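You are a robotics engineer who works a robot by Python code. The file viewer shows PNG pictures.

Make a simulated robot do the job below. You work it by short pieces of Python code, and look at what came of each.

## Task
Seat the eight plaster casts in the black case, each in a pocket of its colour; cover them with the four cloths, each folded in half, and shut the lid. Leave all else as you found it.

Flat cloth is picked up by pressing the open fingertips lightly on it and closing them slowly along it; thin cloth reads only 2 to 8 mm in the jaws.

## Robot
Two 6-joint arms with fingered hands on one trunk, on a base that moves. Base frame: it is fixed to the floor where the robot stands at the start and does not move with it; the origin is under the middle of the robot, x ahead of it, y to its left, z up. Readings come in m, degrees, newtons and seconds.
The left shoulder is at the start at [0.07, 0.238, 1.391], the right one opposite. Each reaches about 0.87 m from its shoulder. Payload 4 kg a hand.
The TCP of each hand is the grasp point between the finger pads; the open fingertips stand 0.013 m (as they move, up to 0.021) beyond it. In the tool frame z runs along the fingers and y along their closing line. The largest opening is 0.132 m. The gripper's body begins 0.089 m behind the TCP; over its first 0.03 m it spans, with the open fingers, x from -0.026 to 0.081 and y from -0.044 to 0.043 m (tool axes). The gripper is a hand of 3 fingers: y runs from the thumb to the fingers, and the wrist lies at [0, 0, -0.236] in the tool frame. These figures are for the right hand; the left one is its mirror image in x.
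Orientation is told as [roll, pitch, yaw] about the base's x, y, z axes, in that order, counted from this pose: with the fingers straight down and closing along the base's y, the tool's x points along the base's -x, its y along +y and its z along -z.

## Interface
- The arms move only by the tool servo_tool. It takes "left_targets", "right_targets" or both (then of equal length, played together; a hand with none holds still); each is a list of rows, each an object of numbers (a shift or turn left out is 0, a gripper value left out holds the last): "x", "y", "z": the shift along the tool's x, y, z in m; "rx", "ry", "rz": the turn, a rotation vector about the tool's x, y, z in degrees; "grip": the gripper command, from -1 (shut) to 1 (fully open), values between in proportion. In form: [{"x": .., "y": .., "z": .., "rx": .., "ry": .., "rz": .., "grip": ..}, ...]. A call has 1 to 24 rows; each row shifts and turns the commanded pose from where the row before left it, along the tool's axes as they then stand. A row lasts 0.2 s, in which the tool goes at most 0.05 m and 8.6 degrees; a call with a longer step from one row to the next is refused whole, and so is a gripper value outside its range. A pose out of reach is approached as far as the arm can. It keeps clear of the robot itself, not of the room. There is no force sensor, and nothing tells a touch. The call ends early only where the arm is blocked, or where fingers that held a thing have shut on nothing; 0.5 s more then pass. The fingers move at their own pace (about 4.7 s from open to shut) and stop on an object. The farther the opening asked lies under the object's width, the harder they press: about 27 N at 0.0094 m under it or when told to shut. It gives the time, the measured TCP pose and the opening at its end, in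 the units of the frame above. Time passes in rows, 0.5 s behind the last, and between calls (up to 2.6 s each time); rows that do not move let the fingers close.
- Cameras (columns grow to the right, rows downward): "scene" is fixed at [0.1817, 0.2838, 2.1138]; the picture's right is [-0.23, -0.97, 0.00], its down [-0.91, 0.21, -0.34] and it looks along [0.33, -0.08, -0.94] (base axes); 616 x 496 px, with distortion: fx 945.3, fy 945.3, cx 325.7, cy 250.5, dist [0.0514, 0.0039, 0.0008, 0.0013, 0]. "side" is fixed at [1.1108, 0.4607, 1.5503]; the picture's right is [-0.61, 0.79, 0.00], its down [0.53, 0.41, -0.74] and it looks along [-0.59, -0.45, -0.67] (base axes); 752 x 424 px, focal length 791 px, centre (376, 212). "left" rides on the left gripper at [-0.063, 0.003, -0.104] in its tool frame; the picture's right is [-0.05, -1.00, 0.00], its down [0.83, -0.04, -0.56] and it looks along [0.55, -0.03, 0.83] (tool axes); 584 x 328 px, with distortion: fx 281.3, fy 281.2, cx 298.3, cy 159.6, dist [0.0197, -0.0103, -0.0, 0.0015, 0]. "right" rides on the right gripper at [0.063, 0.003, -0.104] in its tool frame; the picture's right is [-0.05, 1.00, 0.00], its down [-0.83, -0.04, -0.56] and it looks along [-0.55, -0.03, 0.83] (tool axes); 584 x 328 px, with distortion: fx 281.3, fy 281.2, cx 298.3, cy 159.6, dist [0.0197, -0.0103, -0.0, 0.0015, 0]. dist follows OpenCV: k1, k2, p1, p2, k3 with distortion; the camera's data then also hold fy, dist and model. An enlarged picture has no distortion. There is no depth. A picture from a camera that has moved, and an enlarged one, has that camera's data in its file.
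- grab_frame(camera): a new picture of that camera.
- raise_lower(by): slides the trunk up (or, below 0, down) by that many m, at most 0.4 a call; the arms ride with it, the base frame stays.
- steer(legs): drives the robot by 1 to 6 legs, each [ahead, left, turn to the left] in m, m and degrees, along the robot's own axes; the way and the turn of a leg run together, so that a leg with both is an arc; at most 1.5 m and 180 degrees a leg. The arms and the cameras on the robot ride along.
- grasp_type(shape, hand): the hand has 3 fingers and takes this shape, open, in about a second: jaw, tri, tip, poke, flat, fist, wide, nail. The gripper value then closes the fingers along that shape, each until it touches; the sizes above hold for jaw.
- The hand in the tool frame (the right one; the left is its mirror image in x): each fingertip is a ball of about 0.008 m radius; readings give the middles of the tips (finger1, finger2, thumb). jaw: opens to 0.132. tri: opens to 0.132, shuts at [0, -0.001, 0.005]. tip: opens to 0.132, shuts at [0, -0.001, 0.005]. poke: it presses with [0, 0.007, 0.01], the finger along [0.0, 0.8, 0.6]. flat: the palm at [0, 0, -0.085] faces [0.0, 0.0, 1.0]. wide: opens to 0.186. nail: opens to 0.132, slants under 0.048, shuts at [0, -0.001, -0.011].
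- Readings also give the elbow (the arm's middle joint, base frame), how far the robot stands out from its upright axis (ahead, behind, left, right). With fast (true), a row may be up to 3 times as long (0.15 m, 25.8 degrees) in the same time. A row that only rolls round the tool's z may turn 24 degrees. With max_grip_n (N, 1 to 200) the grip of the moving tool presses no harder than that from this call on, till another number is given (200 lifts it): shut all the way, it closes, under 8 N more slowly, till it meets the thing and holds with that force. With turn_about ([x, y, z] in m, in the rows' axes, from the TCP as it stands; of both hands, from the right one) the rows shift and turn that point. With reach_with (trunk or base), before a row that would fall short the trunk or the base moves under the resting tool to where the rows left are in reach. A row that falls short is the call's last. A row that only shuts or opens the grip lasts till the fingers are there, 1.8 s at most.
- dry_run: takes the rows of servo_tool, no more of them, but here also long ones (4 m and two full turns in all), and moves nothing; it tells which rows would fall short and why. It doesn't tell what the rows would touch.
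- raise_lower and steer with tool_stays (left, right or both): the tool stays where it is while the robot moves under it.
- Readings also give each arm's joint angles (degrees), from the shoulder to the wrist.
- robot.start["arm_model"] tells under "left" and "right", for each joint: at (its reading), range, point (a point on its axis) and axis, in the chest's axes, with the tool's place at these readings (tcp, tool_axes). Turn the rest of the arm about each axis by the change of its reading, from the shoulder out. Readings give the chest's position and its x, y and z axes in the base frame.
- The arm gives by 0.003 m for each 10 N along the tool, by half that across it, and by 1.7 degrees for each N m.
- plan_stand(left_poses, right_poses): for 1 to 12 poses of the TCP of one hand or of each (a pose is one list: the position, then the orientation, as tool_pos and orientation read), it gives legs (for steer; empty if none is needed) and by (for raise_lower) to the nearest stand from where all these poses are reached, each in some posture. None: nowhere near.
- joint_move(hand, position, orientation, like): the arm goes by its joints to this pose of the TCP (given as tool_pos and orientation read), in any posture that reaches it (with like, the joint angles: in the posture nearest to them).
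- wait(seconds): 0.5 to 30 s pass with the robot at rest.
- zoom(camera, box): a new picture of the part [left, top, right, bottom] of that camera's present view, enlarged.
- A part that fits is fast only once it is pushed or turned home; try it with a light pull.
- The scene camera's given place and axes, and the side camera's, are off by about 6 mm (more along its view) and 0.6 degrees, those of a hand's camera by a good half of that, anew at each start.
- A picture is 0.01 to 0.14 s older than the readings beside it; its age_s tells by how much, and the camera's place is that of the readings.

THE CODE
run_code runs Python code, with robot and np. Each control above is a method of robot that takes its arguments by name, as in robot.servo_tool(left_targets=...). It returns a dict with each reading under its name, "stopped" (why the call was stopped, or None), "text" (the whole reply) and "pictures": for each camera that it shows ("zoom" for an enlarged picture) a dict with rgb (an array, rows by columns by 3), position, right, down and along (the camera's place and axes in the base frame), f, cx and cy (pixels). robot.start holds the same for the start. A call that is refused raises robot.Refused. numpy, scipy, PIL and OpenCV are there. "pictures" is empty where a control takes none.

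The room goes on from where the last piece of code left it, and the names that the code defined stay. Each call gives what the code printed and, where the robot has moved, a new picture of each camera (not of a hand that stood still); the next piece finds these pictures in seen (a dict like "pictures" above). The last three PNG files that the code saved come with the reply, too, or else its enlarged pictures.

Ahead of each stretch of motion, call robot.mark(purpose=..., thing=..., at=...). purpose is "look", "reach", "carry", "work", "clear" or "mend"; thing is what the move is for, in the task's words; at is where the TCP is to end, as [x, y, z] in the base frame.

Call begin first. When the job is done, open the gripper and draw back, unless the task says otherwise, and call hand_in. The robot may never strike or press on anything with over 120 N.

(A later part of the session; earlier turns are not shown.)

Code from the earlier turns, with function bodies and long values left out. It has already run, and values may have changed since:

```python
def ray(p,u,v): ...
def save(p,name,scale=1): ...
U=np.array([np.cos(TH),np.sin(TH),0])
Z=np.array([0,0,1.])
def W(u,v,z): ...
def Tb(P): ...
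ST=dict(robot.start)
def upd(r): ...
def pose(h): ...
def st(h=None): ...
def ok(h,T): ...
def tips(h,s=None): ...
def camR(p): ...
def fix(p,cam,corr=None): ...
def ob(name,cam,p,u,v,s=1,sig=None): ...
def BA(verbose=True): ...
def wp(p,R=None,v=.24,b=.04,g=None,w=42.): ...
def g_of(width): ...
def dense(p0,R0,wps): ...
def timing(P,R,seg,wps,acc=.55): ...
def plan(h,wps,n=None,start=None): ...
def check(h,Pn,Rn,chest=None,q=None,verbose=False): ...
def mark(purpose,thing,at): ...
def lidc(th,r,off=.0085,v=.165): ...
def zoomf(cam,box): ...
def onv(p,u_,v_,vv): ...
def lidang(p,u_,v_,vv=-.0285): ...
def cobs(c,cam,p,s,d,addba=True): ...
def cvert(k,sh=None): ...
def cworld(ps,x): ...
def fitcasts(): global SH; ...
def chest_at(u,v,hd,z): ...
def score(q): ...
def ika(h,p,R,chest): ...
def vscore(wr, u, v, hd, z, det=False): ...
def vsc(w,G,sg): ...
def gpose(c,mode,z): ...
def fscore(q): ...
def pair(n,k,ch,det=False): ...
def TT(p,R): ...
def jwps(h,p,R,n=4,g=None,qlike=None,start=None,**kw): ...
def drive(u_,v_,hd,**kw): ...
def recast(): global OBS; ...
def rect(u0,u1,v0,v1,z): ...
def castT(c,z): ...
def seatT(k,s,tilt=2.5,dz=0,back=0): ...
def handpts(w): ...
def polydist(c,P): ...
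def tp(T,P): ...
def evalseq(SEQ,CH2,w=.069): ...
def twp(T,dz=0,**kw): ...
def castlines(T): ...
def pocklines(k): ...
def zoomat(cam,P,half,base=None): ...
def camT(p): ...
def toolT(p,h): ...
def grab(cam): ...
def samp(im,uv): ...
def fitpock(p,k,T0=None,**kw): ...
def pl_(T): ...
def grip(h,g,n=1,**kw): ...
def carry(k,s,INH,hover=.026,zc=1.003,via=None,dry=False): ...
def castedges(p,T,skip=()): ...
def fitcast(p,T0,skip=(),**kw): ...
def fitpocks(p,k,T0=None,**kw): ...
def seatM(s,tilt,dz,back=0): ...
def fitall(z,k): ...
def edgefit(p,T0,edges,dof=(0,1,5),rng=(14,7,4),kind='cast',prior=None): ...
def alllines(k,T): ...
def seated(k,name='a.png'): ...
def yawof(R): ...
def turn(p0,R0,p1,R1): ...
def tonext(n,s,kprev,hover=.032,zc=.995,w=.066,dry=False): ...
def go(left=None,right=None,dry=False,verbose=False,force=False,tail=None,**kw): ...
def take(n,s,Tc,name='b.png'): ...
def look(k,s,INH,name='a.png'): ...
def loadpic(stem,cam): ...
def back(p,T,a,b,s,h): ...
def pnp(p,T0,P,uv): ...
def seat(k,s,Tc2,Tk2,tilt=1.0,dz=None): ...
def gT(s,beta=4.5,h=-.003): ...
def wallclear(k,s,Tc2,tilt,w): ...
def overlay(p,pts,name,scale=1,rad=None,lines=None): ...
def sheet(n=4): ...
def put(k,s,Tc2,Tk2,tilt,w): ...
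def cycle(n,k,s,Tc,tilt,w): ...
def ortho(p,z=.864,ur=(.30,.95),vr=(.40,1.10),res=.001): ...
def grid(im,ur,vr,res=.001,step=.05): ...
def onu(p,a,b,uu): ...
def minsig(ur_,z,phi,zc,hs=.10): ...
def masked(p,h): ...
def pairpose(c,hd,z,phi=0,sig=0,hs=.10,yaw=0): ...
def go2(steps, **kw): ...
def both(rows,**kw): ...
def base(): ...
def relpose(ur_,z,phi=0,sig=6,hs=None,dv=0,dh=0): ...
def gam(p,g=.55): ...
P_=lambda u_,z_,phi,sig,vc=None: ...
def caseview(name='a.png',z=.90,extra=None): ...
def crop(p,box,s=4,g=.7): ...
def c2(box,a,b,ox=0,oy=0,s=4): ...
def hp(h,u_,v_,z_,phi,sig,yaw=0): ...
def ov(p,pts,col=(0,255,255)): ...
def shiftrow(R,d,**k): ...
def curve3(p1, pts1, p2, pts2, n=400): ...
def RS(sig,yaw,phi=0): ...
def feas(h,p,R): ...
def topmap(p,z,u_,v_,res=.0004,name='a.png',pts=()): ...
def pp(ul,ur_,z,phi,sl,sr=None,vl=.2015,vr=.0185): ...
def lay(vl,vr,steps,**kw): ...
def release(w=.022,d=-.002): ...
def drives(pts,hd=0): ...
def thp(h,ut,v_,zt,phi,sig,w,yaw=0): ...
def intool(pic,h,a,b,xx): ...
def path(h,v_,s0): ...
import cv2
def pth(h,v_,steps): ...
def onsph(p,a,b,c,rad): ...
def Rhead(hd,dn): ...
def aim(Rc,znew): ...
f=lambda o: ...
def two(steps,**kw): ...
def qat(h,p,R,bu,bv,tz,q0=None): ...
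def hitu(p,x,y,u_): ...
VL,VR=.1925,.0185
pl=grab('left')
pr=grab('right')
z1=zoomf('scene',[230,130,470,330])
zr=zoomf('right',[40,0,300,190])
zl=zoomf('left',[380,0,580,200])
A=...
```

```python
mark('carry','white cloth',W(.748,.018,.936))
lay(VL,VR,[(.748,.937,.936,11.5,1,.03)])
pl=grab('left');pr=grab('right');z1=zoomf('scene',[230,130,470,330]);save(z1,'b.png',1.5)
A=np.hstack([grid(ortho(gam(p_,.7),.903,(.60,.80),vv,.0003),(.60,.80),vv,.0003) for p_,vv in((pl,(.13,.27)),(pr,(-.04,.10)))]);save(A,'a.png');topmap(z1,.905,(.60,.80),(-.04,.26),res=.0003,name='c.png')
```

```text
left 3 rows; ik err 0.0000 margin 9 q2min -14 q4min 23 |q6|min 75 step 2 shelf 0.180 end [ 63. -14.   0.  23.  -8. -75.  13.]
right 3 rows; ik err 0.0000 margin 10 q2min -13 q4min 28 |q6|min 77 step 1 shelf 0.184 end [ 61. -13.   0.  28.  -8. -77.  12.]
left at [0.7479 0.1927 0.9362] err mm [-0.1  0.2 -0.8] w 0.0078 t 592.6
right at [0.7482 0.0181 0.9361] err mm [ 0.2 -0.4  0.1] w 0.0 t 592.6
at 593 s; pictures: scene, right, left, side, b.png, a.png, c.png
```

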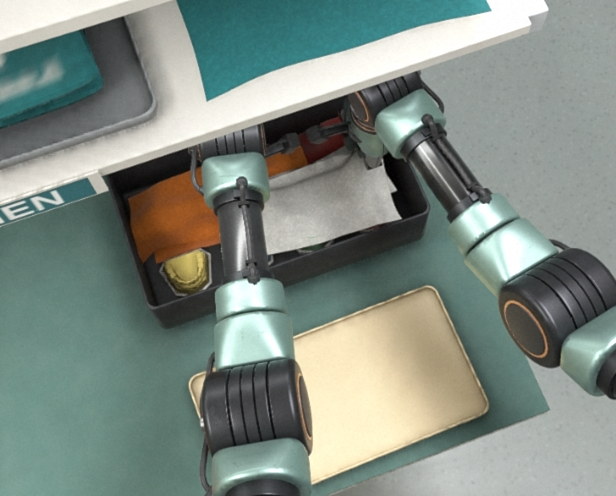

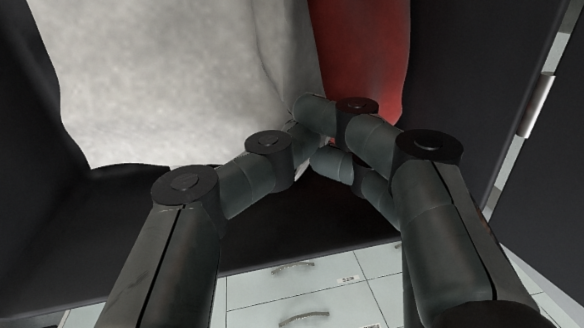

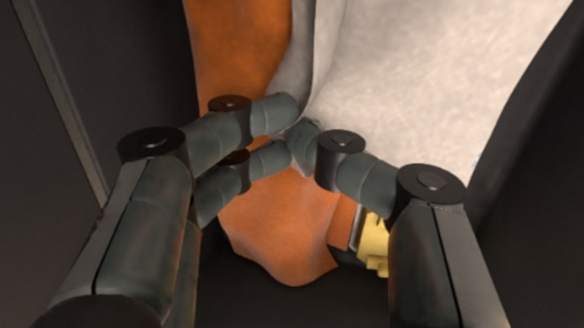

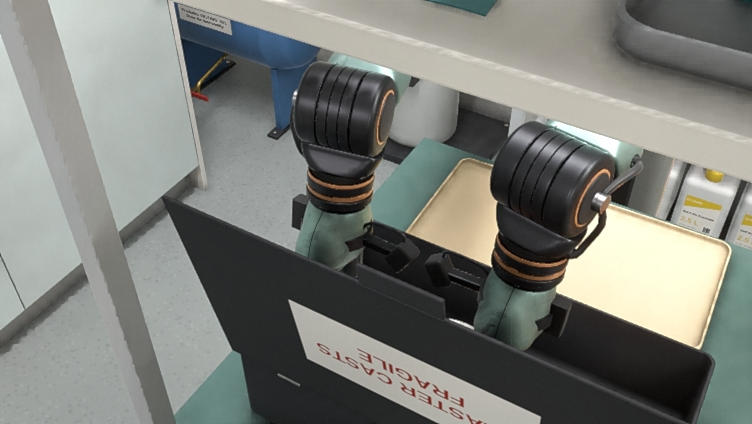

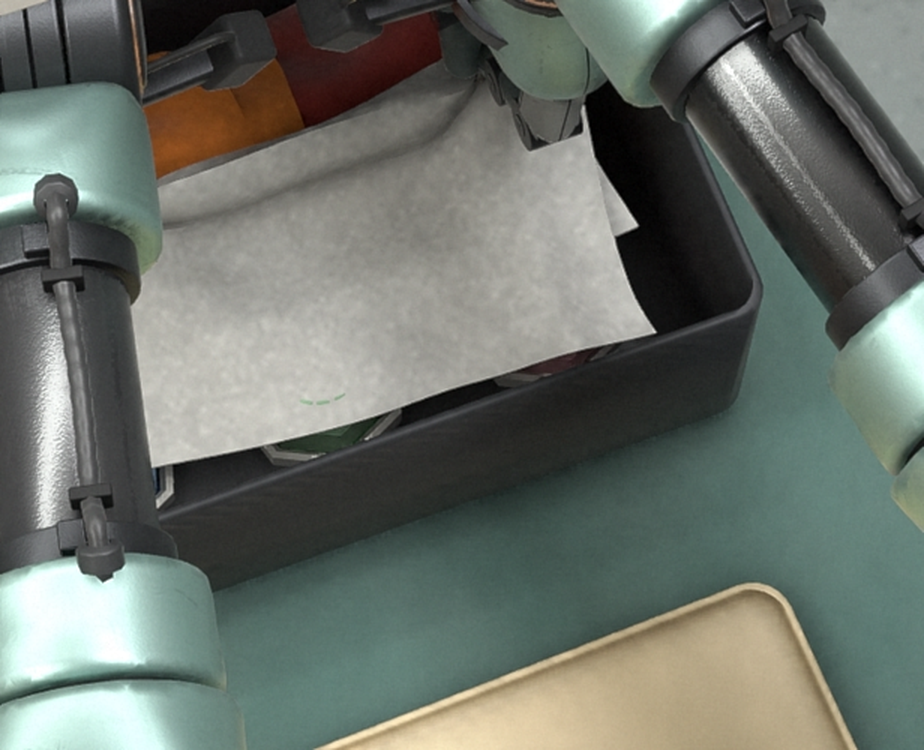

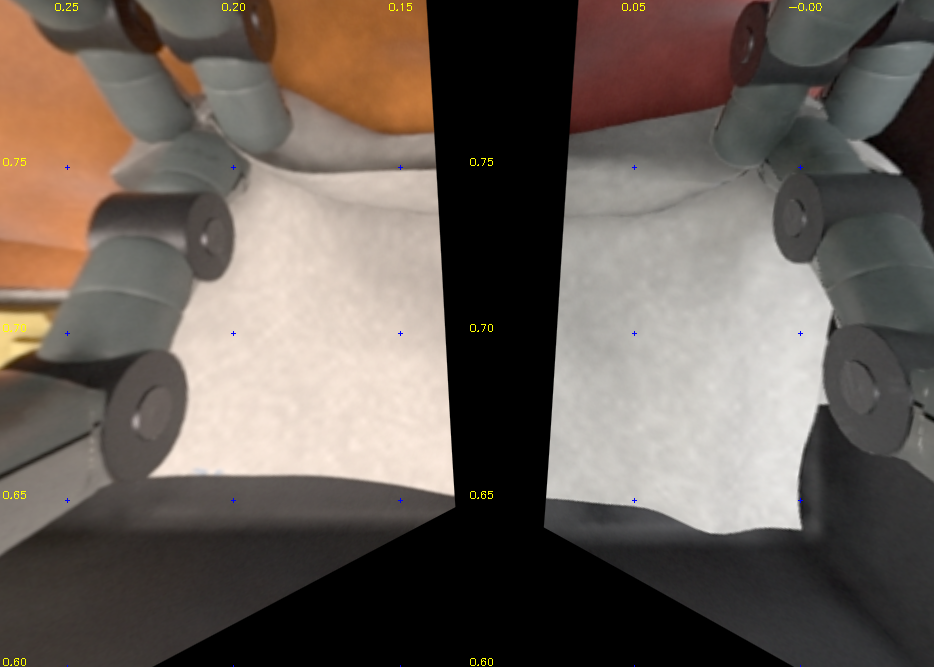

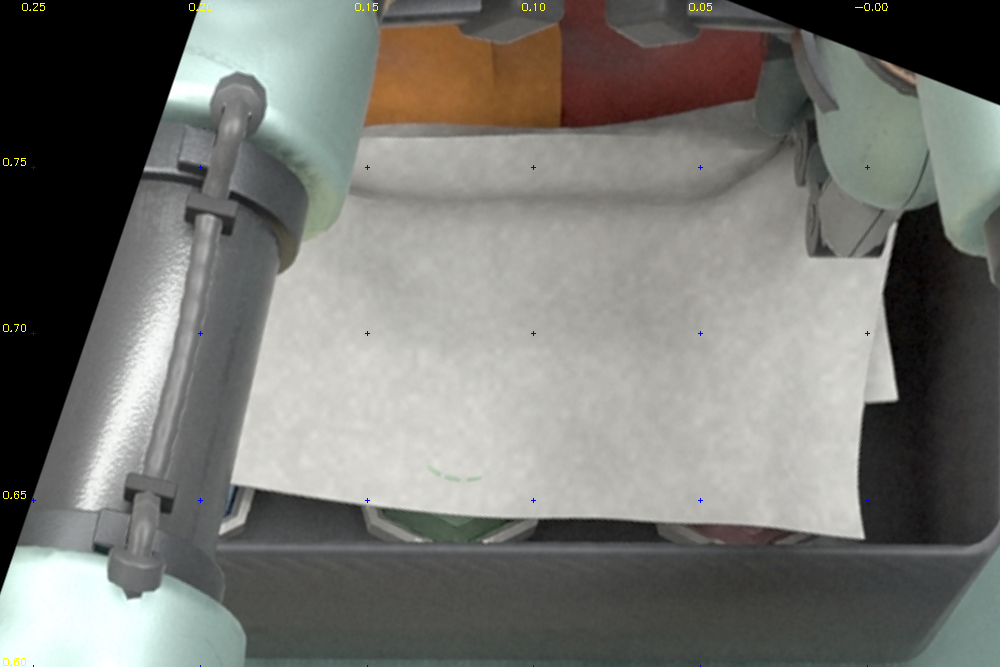

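```python
print(ST['text'][-900:] if 'text' in ST else '');print({k:v for k,v in ST.items() if 'stand' in k or 'out' in k})
for bu,tz in[(.0354,1.33),(.10,1.33),(.12,1.33),(.12,1.28),(.14,1.33)]:
    print(bu,tz,[ (ph,)+qat('right',*hp('right',.758,.018,.925,ph,2),bu,.112,tz) for ph in(12,0,-6,-10)],qat('left',*pose('left'),bu,.112,tz))
z2=zoomf('scene',[340,130,430,240]);save(gam(z2,1.2),'a.png',1.5)
```

```text
ape: jaw
left_fingertips: [[-0.0126, 0.0069, 0.0031], [0.0118, 0.0081, 0.0039], [-0.0006, -0.0047, 0.0009]]
left_joint angles: [60.5, -14.4, 0.0, 28.1, -8.4, -77.8, 12.6]
left_elbow: [0.353, 0.316, 1.204]
right_tool_pos: [0.74, 0.1117, 0.9361]
right_orientation: [11.8, 0.8, -82.7]
right_gripper_width: 0.0
right_shape: jaw
right_fingertips: [[0.0121, 0.005, 0.0048], [-0.0117, 0.012, 0.0032], [0.0005, -0.0002, 0.0017]]
right_joint angles: [57.8, -13.5, 0.0, 33.3, -8.8, -79.9, 11.6]
right_elbow: [0.389, -0.003, 1.19]
left joints allow a turn about the tool's z of: [180.0, -160.0]
right joints allow a turn about the tool's z of: [160.0, -180.0]
trunk travel left (down, up): [-0.776, 0.164]
robot x, y, heading: [0.021, 0.1159, 7.6]
stands out: [0.76, 0.26, 0.3, 0.3]
chest position: [0.0266, 0.1143, 1.3302]
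chest axes: [[0.9916, 0.1294, -0.004], [-0.1294, 0.9916, 0.0001], [0.004, 0.0004, 1.0]]
{'stands out': [0.76, 0.26, 0.3, 0.3], "left joints allow a turn about the tool's z of": [180.0, -160.0], "right joints allow a turn about the tool's z of": [160.0, -180.0]}
0.0354 1.33 [(12, array([ 75., -12.,   0.,  -1.,  -4., -61.,  13.]), np.float64(0.0026)), (0, array([ 76., -11.,   0.,  -1.,  -1., -75.,  13.]), np.float64(0.0498)), (-6, array([ 76., -10.,   0.,  -1.,   0., -81.,  14.]), np.float64(0.0736)), (-10, array([ 77., -10.,   0.,  -1.,   1., -85.,  14.]), np.float64(0.0895))] (array([ 63., -14.,   0.,  23.,  -8., -75.,  13.]), np.float64(0.0))
0.1 1.33 [(12, array([ 41., -16.,   0.,  60., -12., -90.,   8.]), np.float64(0.0)), (0, array([ 56., -13.,   0.,  34.,  -5., -91.,  11.]), np.float64(0.0)), (-6, array([ 75., -12.,   0.,  -0.,  -0., -80.,  13.]), np.float64(0.0114)), (-10, array([ 75., -11.,   0.,  -1.,   1., -84.,  13.]), np.float64(0.0276))] (array([ 41., -18.,   0.,  63., -14., -93.,   8.]), np.float64(0.0))
0.12 1.33 [(12, array([ 37., -17.,   0.,  67., -14., -93.,   7.]), np.float64(0.0)), (0, array([ 49., -14.,   0.,  47.,  -7., -97.,  10.]), np.float64(0.0)), (-6, array([ 59., -13.,   0.,  30.,  -4., -95.,  12.]), np.float64(0.0)), (-10, array([ 72., -12.,   0.,   4.,   0., -86.,  13.]), np.float64(0.01))] (array([ 36., -19.,   0.,  70., -16., -95.,   7.]), np.float64(0.0))
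0.12 1.28 [(12, array([  39.,  -18.,    0.,   72.,  -14., -100.,    6.]), np.float64(0.0)), (0, array([  51.,  -15.,    0.,   54.,   -8., -105.,   10.]), np.float64(0.0)), (-6, array([  58.,  -14.,    0.,   40.,   -4., -104.,   11.]), np.float64(0.0)), (-10, array([  66.,  -13.,    0.,   24.,   -1., -100.,   12.]), np.float64(0.0))] (array([  39.,  -20.,    0.,   74.,  -17., -102.,    6.]), np.float64(0.0))
0.14 1.33 [(12, array([ 33., -18.,   0.,  74., -15., -95.,   5.]), np.float64(0.0)), (0, array([  44.,  -15.,    0.,   57.,   -9., -101.,    9.]), np.float64(0.0)), (-6, array([  51.,  -14.,    0.,   45.,   -6., -102.,   11.]), np.float64(0.0)), (-10, array([  57.,  -13.,    0.,   33.,   -3., -100.,   12.]), np.float64(0.0))] (array([ 32., -21.,   0.,  76., -18., -97.,   5.]), np.float64(0.0))
at 593 s; pictures: a.png
```

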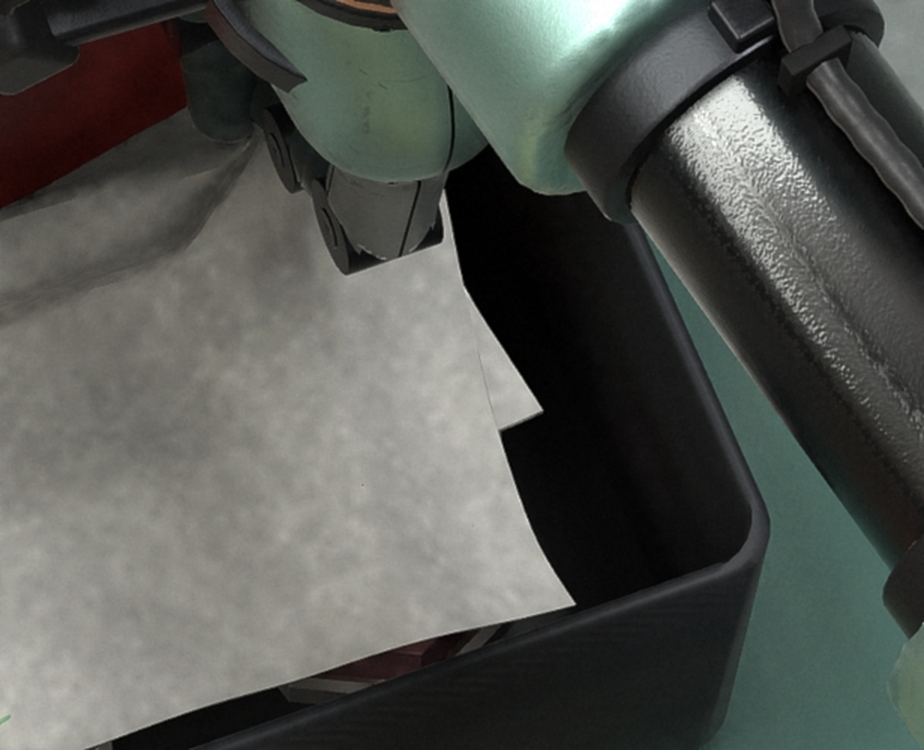

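```python
mark('work','white cloth',W(.758,.018,.925))
drive(.082,.112,0.4,tool_stays='both');st()
go(left=[wp(*hp('left',.748,.1925,.931,4,1),v=.02)],right=[wp(*hp('right',.753,.018,.929,6,1),v=.02,b=.004),wp(*hp('right',.759,.018,.925,4,1),v=.02)])
pl=grab('left');pr=grab('right');z1=zoomf('scene',[230,130,470,330]);save(z1,'b.png',1.5)
A=np.hstack([grid(ortho(gam(p_,.7),.903,(.60,.80),vv,.0003),(.60,.80),vv,.0003) for p_,vv in((pl,(.13,.27)),(pr,(-.04,.10)))]);save(A,'a.png');topmap(z1,.905,(.60,.80),(-.04,.26),res=.0003,name='c.png')
```

```text
leg [0.0466, -0.0007, 0.0] now [0.0819 0.1079] 0.3 t 594.7
left T [0.7453 0.1922 0.9381] ori [11.6, -1.2, -83.0] w 0.0078 q [44.0, -17.2, 0.0, 57.6, -13.2, -90.8, 9.0]
right T [0.7456 0.0182 0.9369] ori [11.9, 0.8, -82.8] w 0.0 q [43.1, -16.1, 0.0, 59.3, -13.0, -91.3, 8.4]
t 594.7 base [0.0677, 0.1173, 7.5] chest [0.0708, 0.1199, 1.3303]
left 5 rows; ik err 0.0000 margin 7 q2min -16 q4min 37 |q6|min 89 step 5 shelf 0.186 end [ 55. -15.   0.  37.  -8. -89.  12.]
right 5 rows; ik err 0.0000 margin 8 q2min -15 q4min 29 |q6|min 85 step 7 shelf 0.188 end [ 59. -13.   0.  29.  -7. -85.  12.]
left at [0.7489 0.1919 0.9298] err mm [ 0.9 -0.6 -1.2] w 0.0078 t 596.4
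right at [0.7609 0.0187 0.9247] err mm [ 1.9  0.7 -0.3] w 0.0 t 596.4
at 597 s; pictures: scene, right, left, side, b.png, a.png, c.png
```

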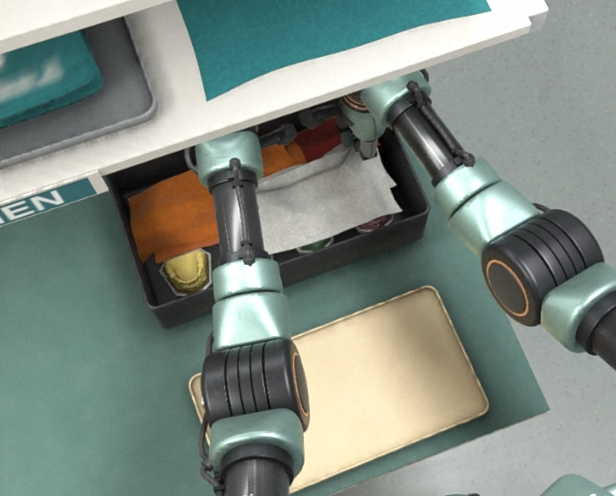

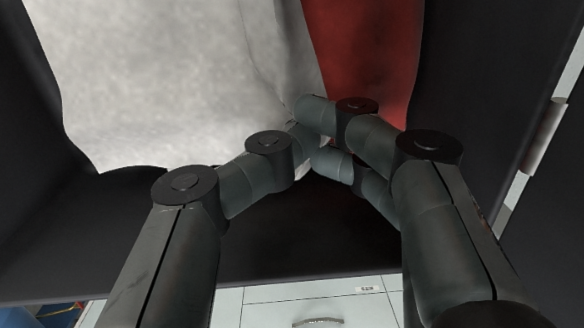

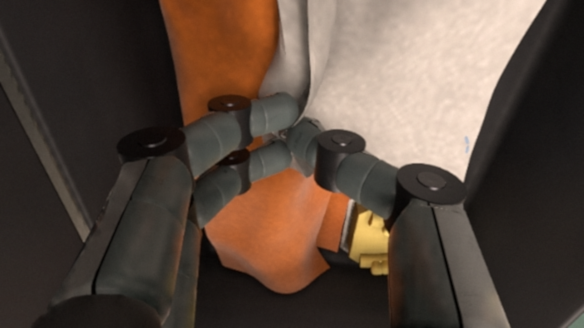

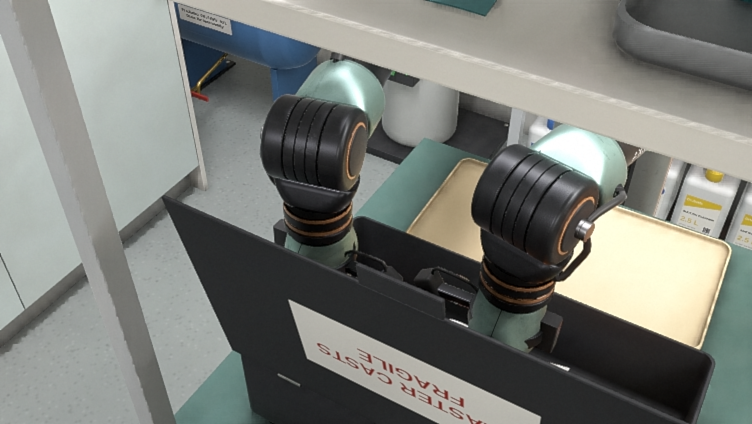

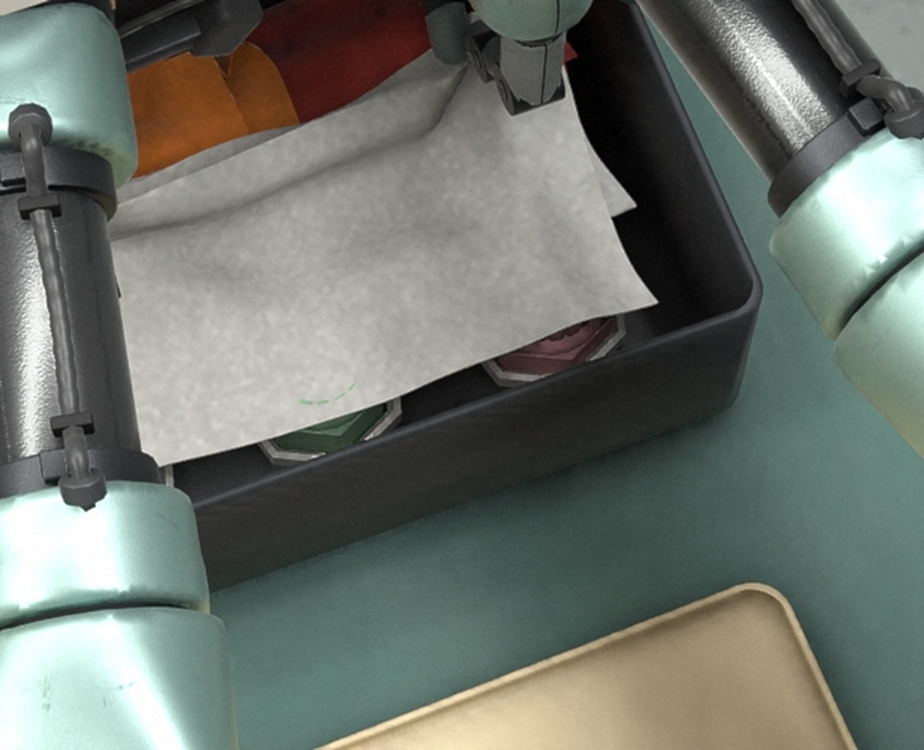

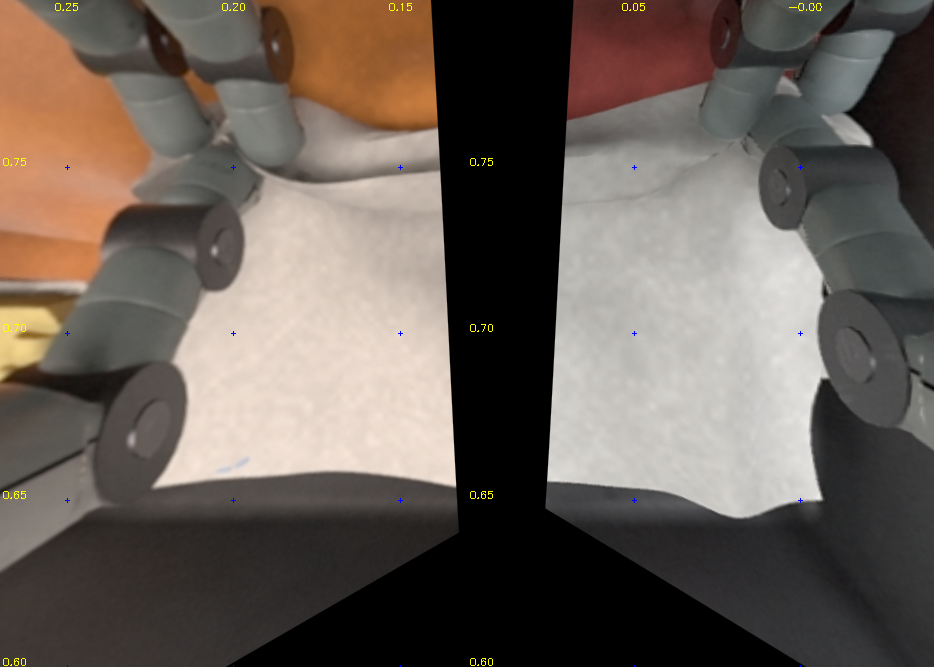

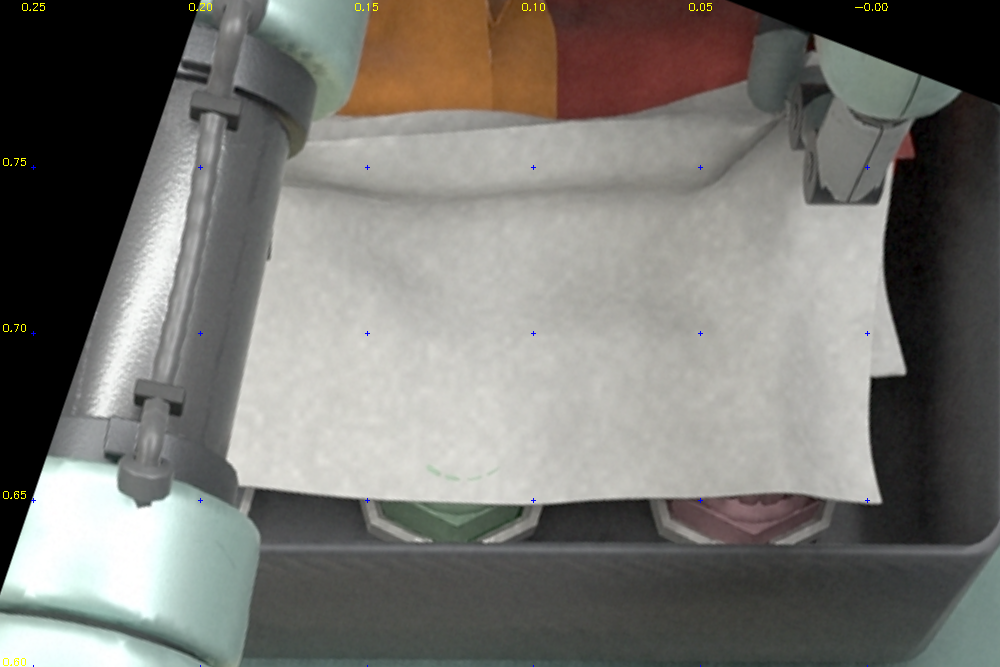

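```python
mark('clear','white cloth',W(.725,.02,.975))
Rl=pose('left')[1];Rr=pose('right')[1]
upd(robot.servo_tool(left_targets=[shiftrow(Rl,Z*.002,grip=g_of(.02))]*4,right_targets=[shiftrow(Rr,Z*.003,grip=g_of(.02))]*4))
go(left=[wp(*hp('left',.749,.194,.965,4,2),v=.06,b=.012),wp(*hp('left',.722,.204,.985,2,4),v=.07,g=g_of(.075))],
   right=[wp(*hp('right',.760,.019,.965,4,2),v=.06,b=.012),wp(*hp('right',.722,.028,.985,2,4),v=.07,g=g_of(.075))])
def look3(z=.903):
    global pl,pr,z1
    pl=grab('left');pr=grab('right');z1=zoomf('scene',[230,130,470,330]);save(z1,'b.png',1.5)
    A=np.hstack([grid(ortho(gam(p_,.7),z,(.60,.82),vv,.0003),(.60,.82),vv,.0003) for p_,vv in((pl,(.13,.28)),(pr,(-.04,.11)))]);save(A,'a.png');topmap(z1,.905,(.60,.80),(-.04,.26),res=.0003,name='c.png')
look3()
```

```text
left 6 rows; ik err 0.0000 margin 8 q2min -15 q4min 41 |q6|min 92 step 4 shelf 0.134 end [  50.  -14.    0.   58.   -6. -105.    9.]
right 6 rows; ik err 0.0000 margin 7 q2min -16 q4min 34 |q6|min 89 step 6 shelf 0.134 end [  50.  -16.    0.   57.   -7. -105.   10.]
left at [0.7211 0.2041 0.9848] err mm [-0.9  0.1 -0.2] w 0.0744 t 600.8
right at [0.7215 0.028  0.9857] err mm [-0.5 -0.   0.7] w 0.0751 t 600.8
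at 601 s; pictures: scene, right, left, side, b.png, a.png, c.png
```

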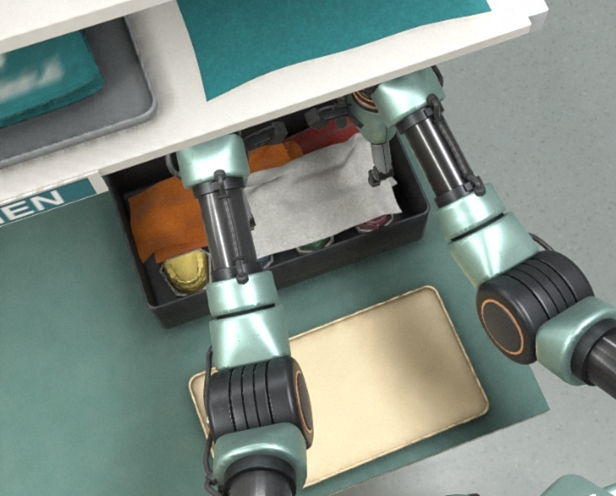

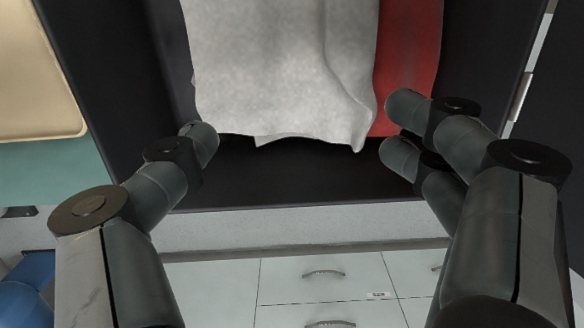

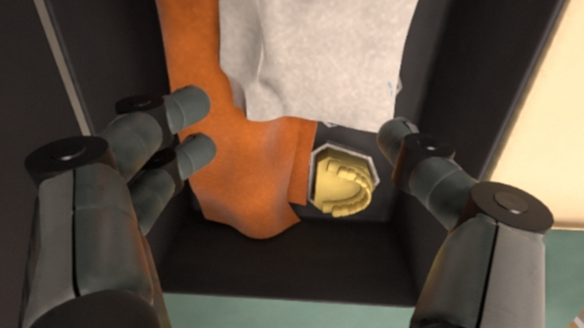

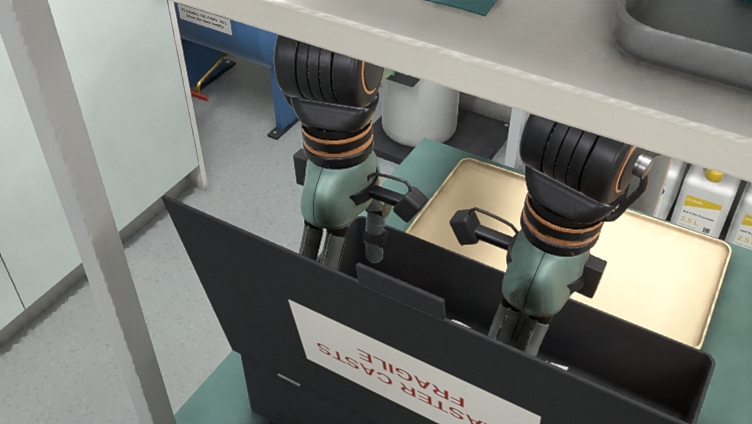

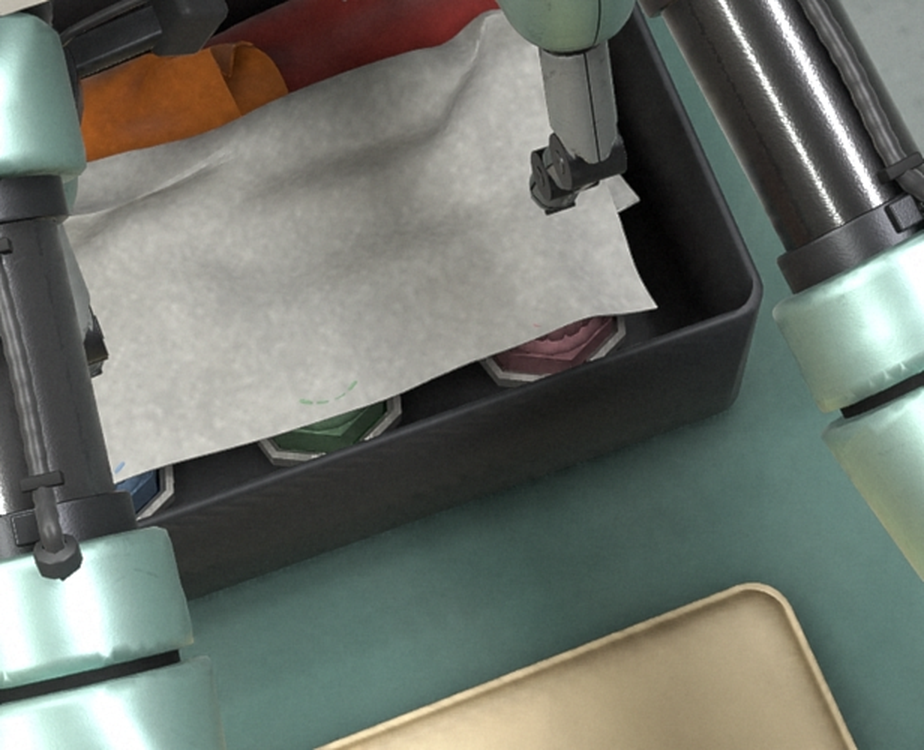

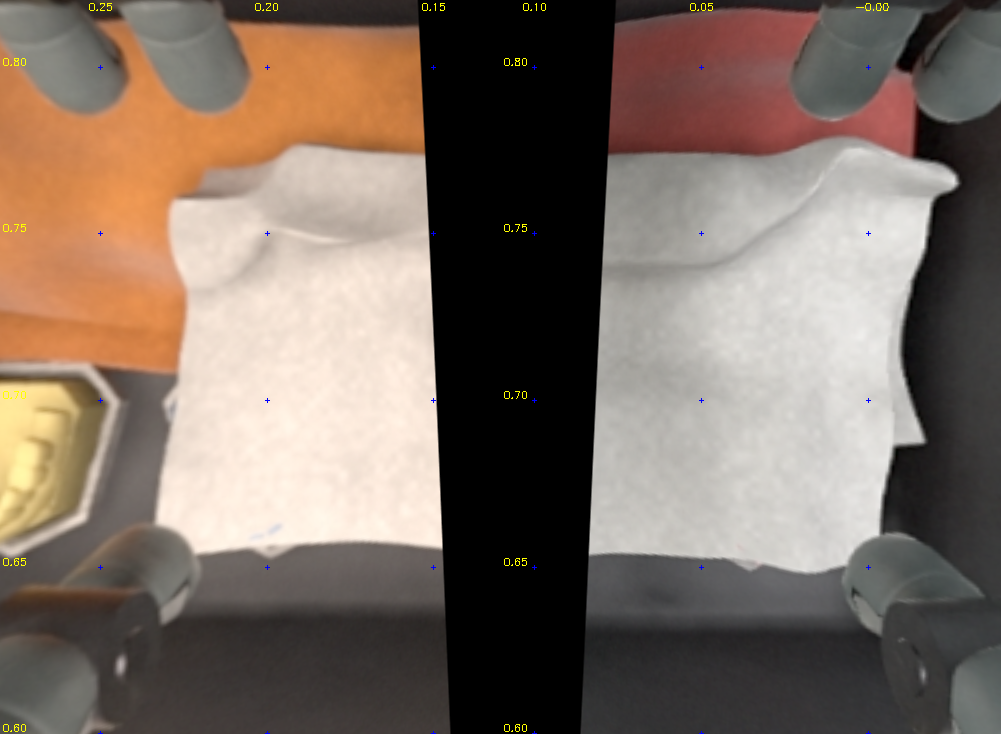

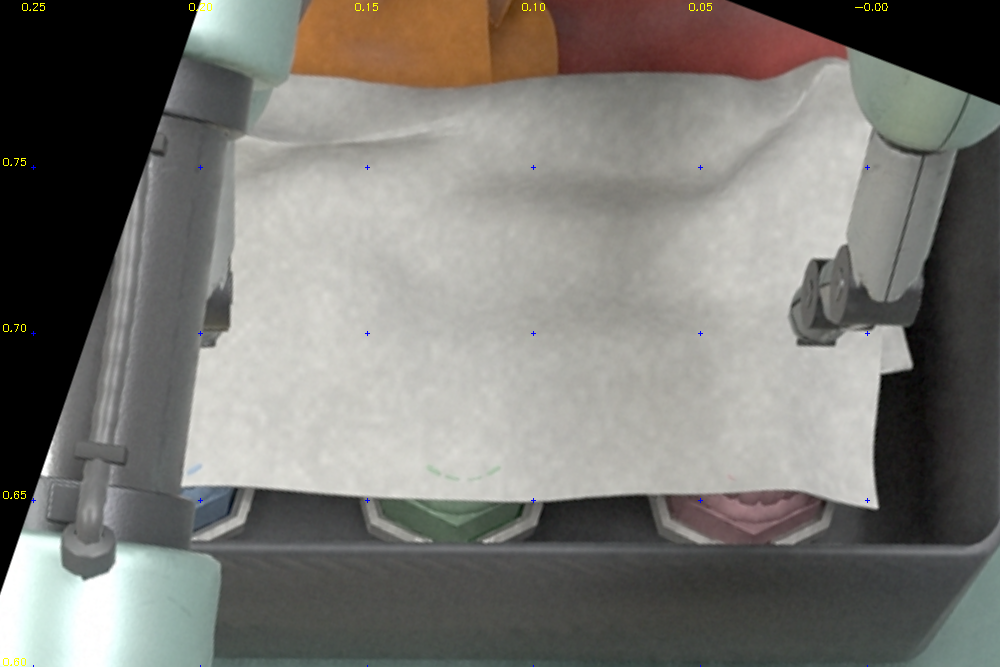

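```python
zl=zoomf('left',[205,30,425,160]);save(gam(zl,1.6),'a.png',1.8);zr=zoomf('right',[175,40,395,170]);save(gam(zr,1.3),'b.png',1.8)
z2=zoomf('scene',[235,150,405,280]);g_=cv2.cvtColor(np.asarray(z2['rgb']).astype(np.uint8),cv2.COLOR_RGB2GRAY).astype(np.float32);g_=cv2.GaussianBlur(g_,(0,0),3);save(np.dstack([np.clip((g_-110)*3,0,255)]*3),'c.png',1.5)
```

```text
at 601 s; pictures: a.png, b.png, c.png
```

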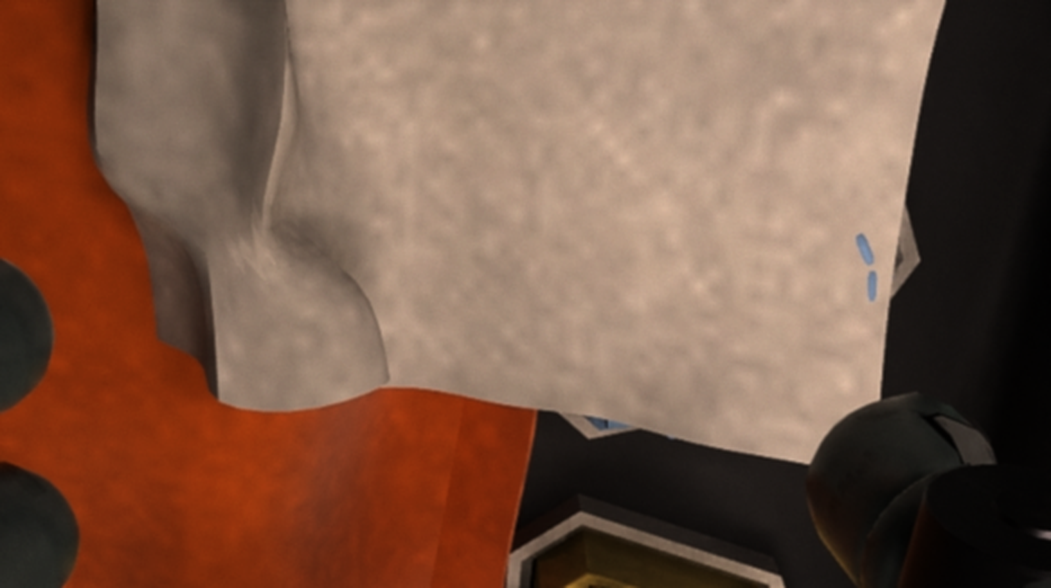

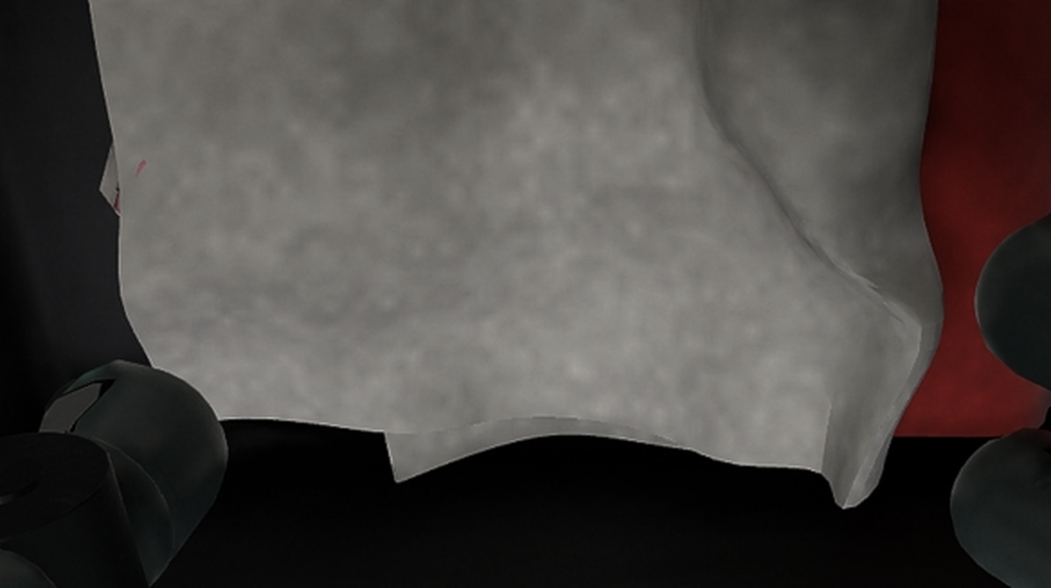

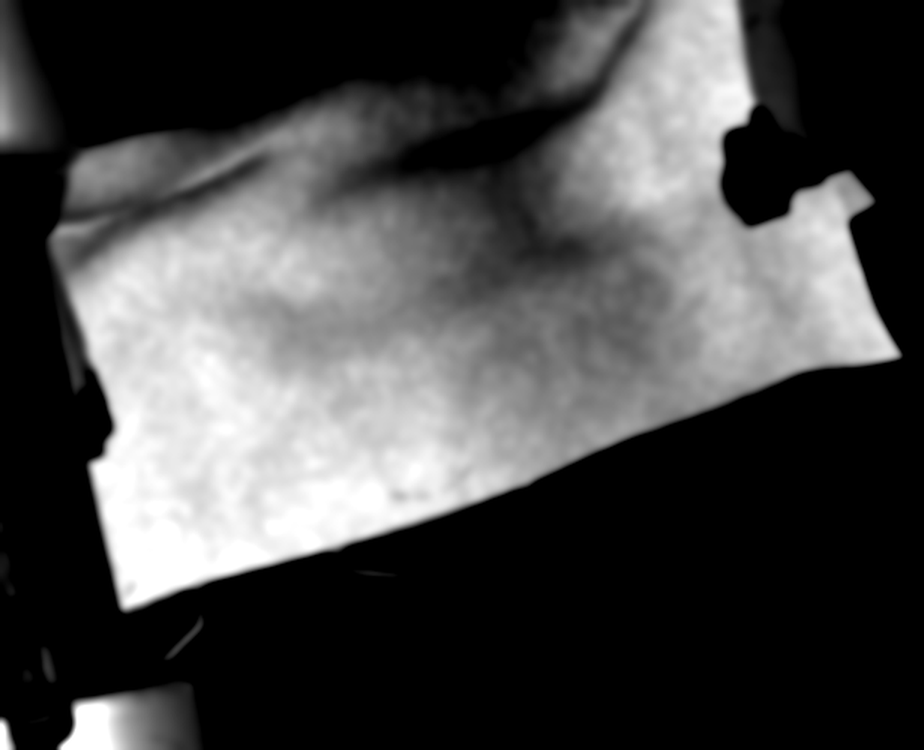

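```python
p0,R0=pose('right')
def toolpt(px,py,x0=.011):
    o,d=ray(pr,px,py);o=R0.T@(o-p0);d=R0.T@d;return o+d*(x0-o[0])/d[0]
for px in[(166,146),(146,152),(88,207),(47,220),(70,222)]: print(px,toolpt(*px).round(4))
print(ST['right_fingertips']);save(pr,'a.png',2)
```

```text
(166, 146) [ 0.011  -0.0488 -0.0214]
(146, 152) [ 0.011  -0.0545 -0.025 ]
(88, 207) [ 0.011  -0.0577 -0.0528]
(47, 220) [ 0.011  -0.0658 -0.0572]
(70, 222) [ 0.011  -0.0589 -0.0582]
[[0.0117, 0.0445, 0.005], [-0.0123, 0.0457, 0.005], [0.0002, -0.0465, 0.0046]]
at 601 s; pictures: a.png
```

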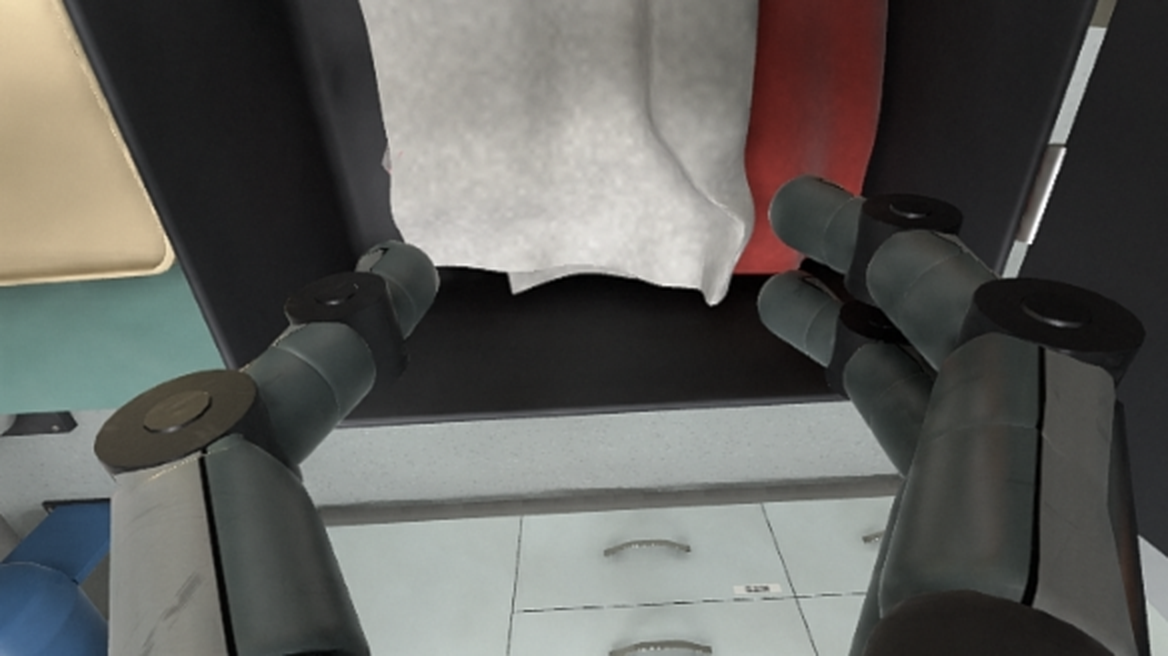

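```python
mark('work','white cloth',W(.705,.03,.923))
wv=.072
def TL(u_,z_,ph=13): return thp('left',u_,.205,z_,ph,11,wv)
def TR(u_,z_,ph=13): return thp('right',u_,.031,z_,ph,15,wv)
go(left=[wp(*TL(.666,.945),v=.07,b=.01,g=g_of(wv)),wp(*TL(.664,.9085),v=.04)],right=[wp(*TR(.665,.945),v=.07,b=.01,g=g_of(wv)),wp(*TR(.662,.9085),v=.04)])
print(Tb(tips('left')).round(4),Tb(tips('right')).round(4))
pl=grab('left');pr=grab('right');save(np.vstack([pl['rgb'],pr['rgb']]),'a.png',1.6)
```

```text
left 8 rows; ik err 0.0000 margin 9 q2min -14 q4min 63 |q6|min 93 step 9 shelf 0.141 end [ 33. -13.   0.  74.  -1. -93.   4.]
right 8 rows; ik err 0.0000 margin 8 q2min -15 q4min 62 |q6|min 93 step 9 shelf 0.140 end [ 32. -13.   0.  74.   3. -93.   4.]
left at [0.7055 0.2056 0.9241] err mm [-1.4 -0.2  1.5] w 0.0707 t 602.9
right at [0.7038 0.0306 0.9245] err mm [-1.1  0.7  1.9] w 0.071 t 602.9
[[0.7482 0.1932 0.9298]
 [0.7488 0.2162 0.926 ]
 [0.6624 0.2053 0.9107]] [[0.7464 0.0436 0.9324]
 [0.7478 0.0199 0.9269]
 [0.6622 0.0309 0.9109]]
at 603 s; pictures: scene, right, left, side, a.png
```

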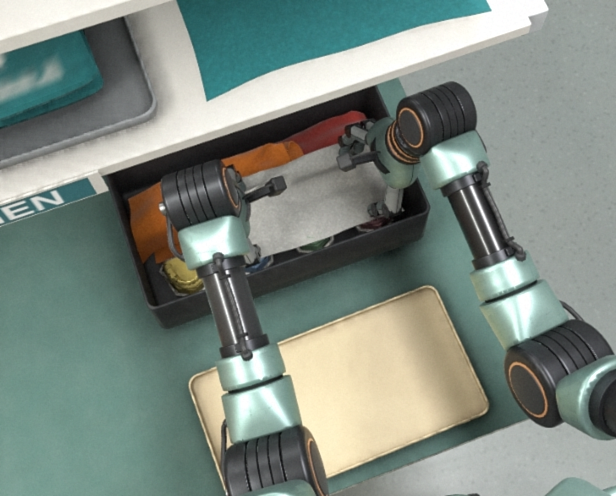

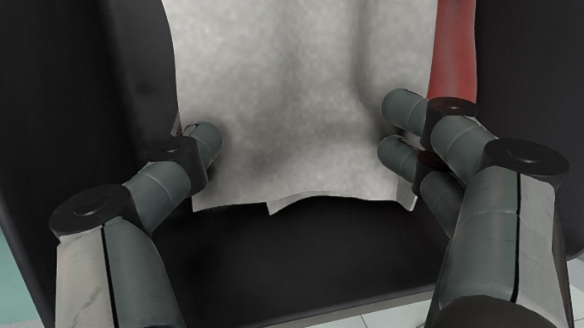

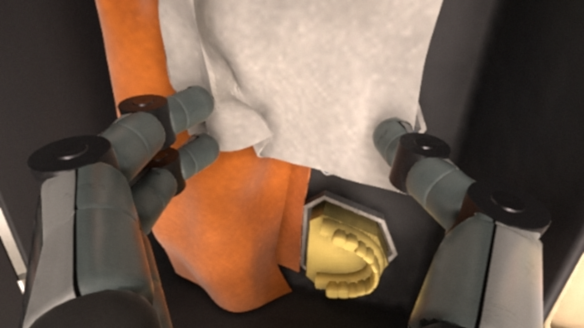

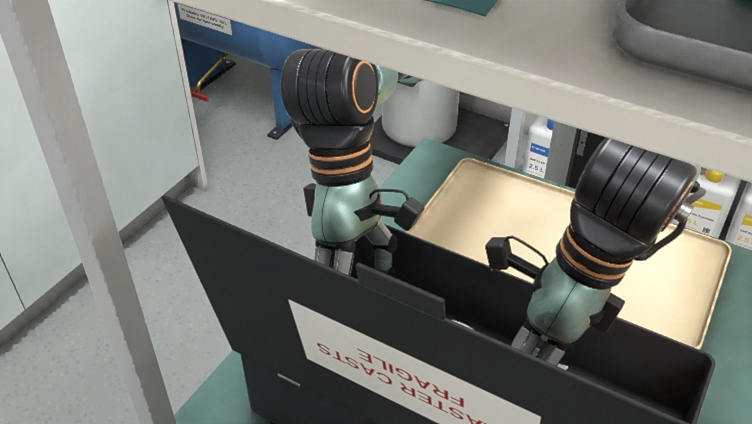

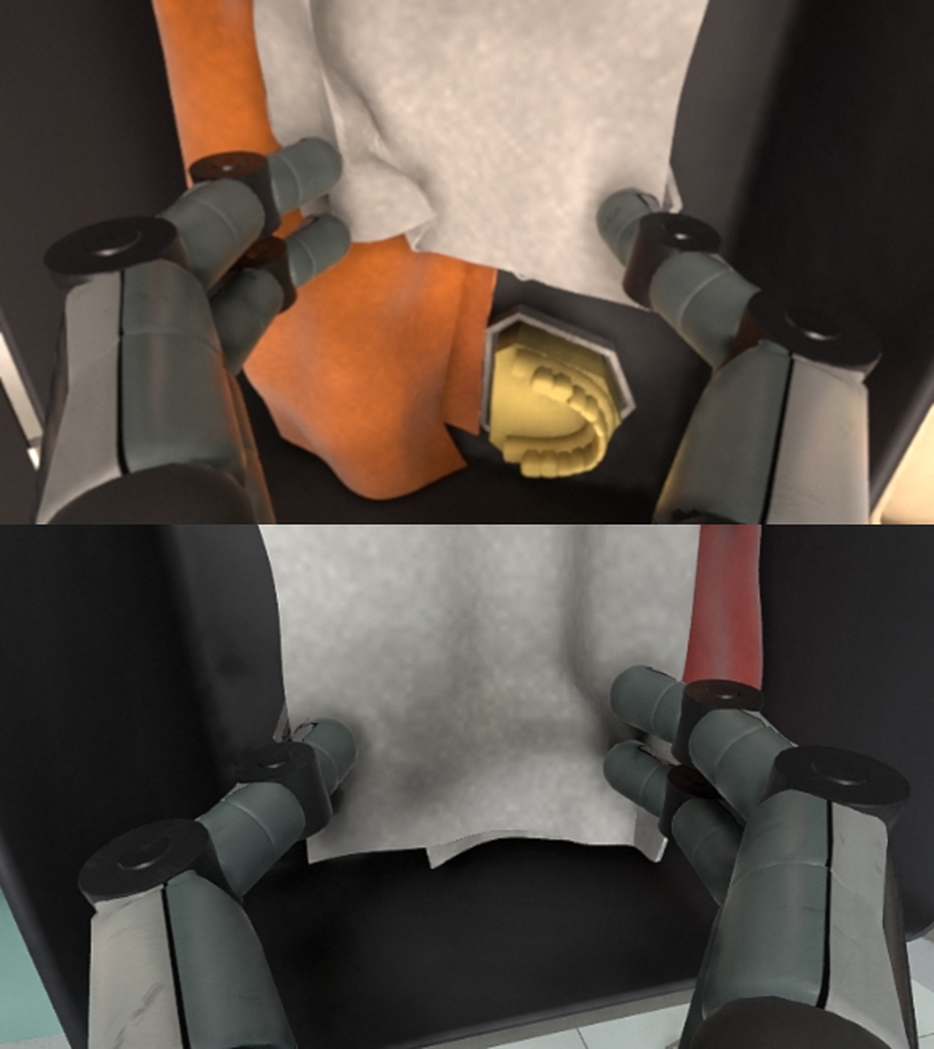

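```python
mark('work','white cloth',W(.725,.03,.923))
def slide(dl,dr,n):
    Rl=pose('left')[1];Rr=pose('right')[1]
    kw={}
    if dl is not None: kw['left_targets']=[shiftrow(Rl,np.array(dl)/n)]*n
    if dr is not None: kw['right_targets']=[shiftrow(Rr,np.array(dr)/n)]*n
    upd(robot.servo_tool(**kw));print(Tb(tips('left')).round(4),Tb(tips('right')).round(4))
slide(U*.019,U*.021,5)
look3();save(np.vstack([pl['rgb'],pr['rgb']]),'b.png',1.6)
```

```text
[[0.7676 0.1936 0.9298]
 [0.7699 0.2167 0.9266]
 [0.681  0.205  0.9108]] [[0.7673 0.0435 0.9318]
 [0.7687 0.0199 0.9263]
 [0.6823 0.0313 0.9107]]
at 604 s; pictures: scene, right, left, side, a.png, c.png, b.png
```

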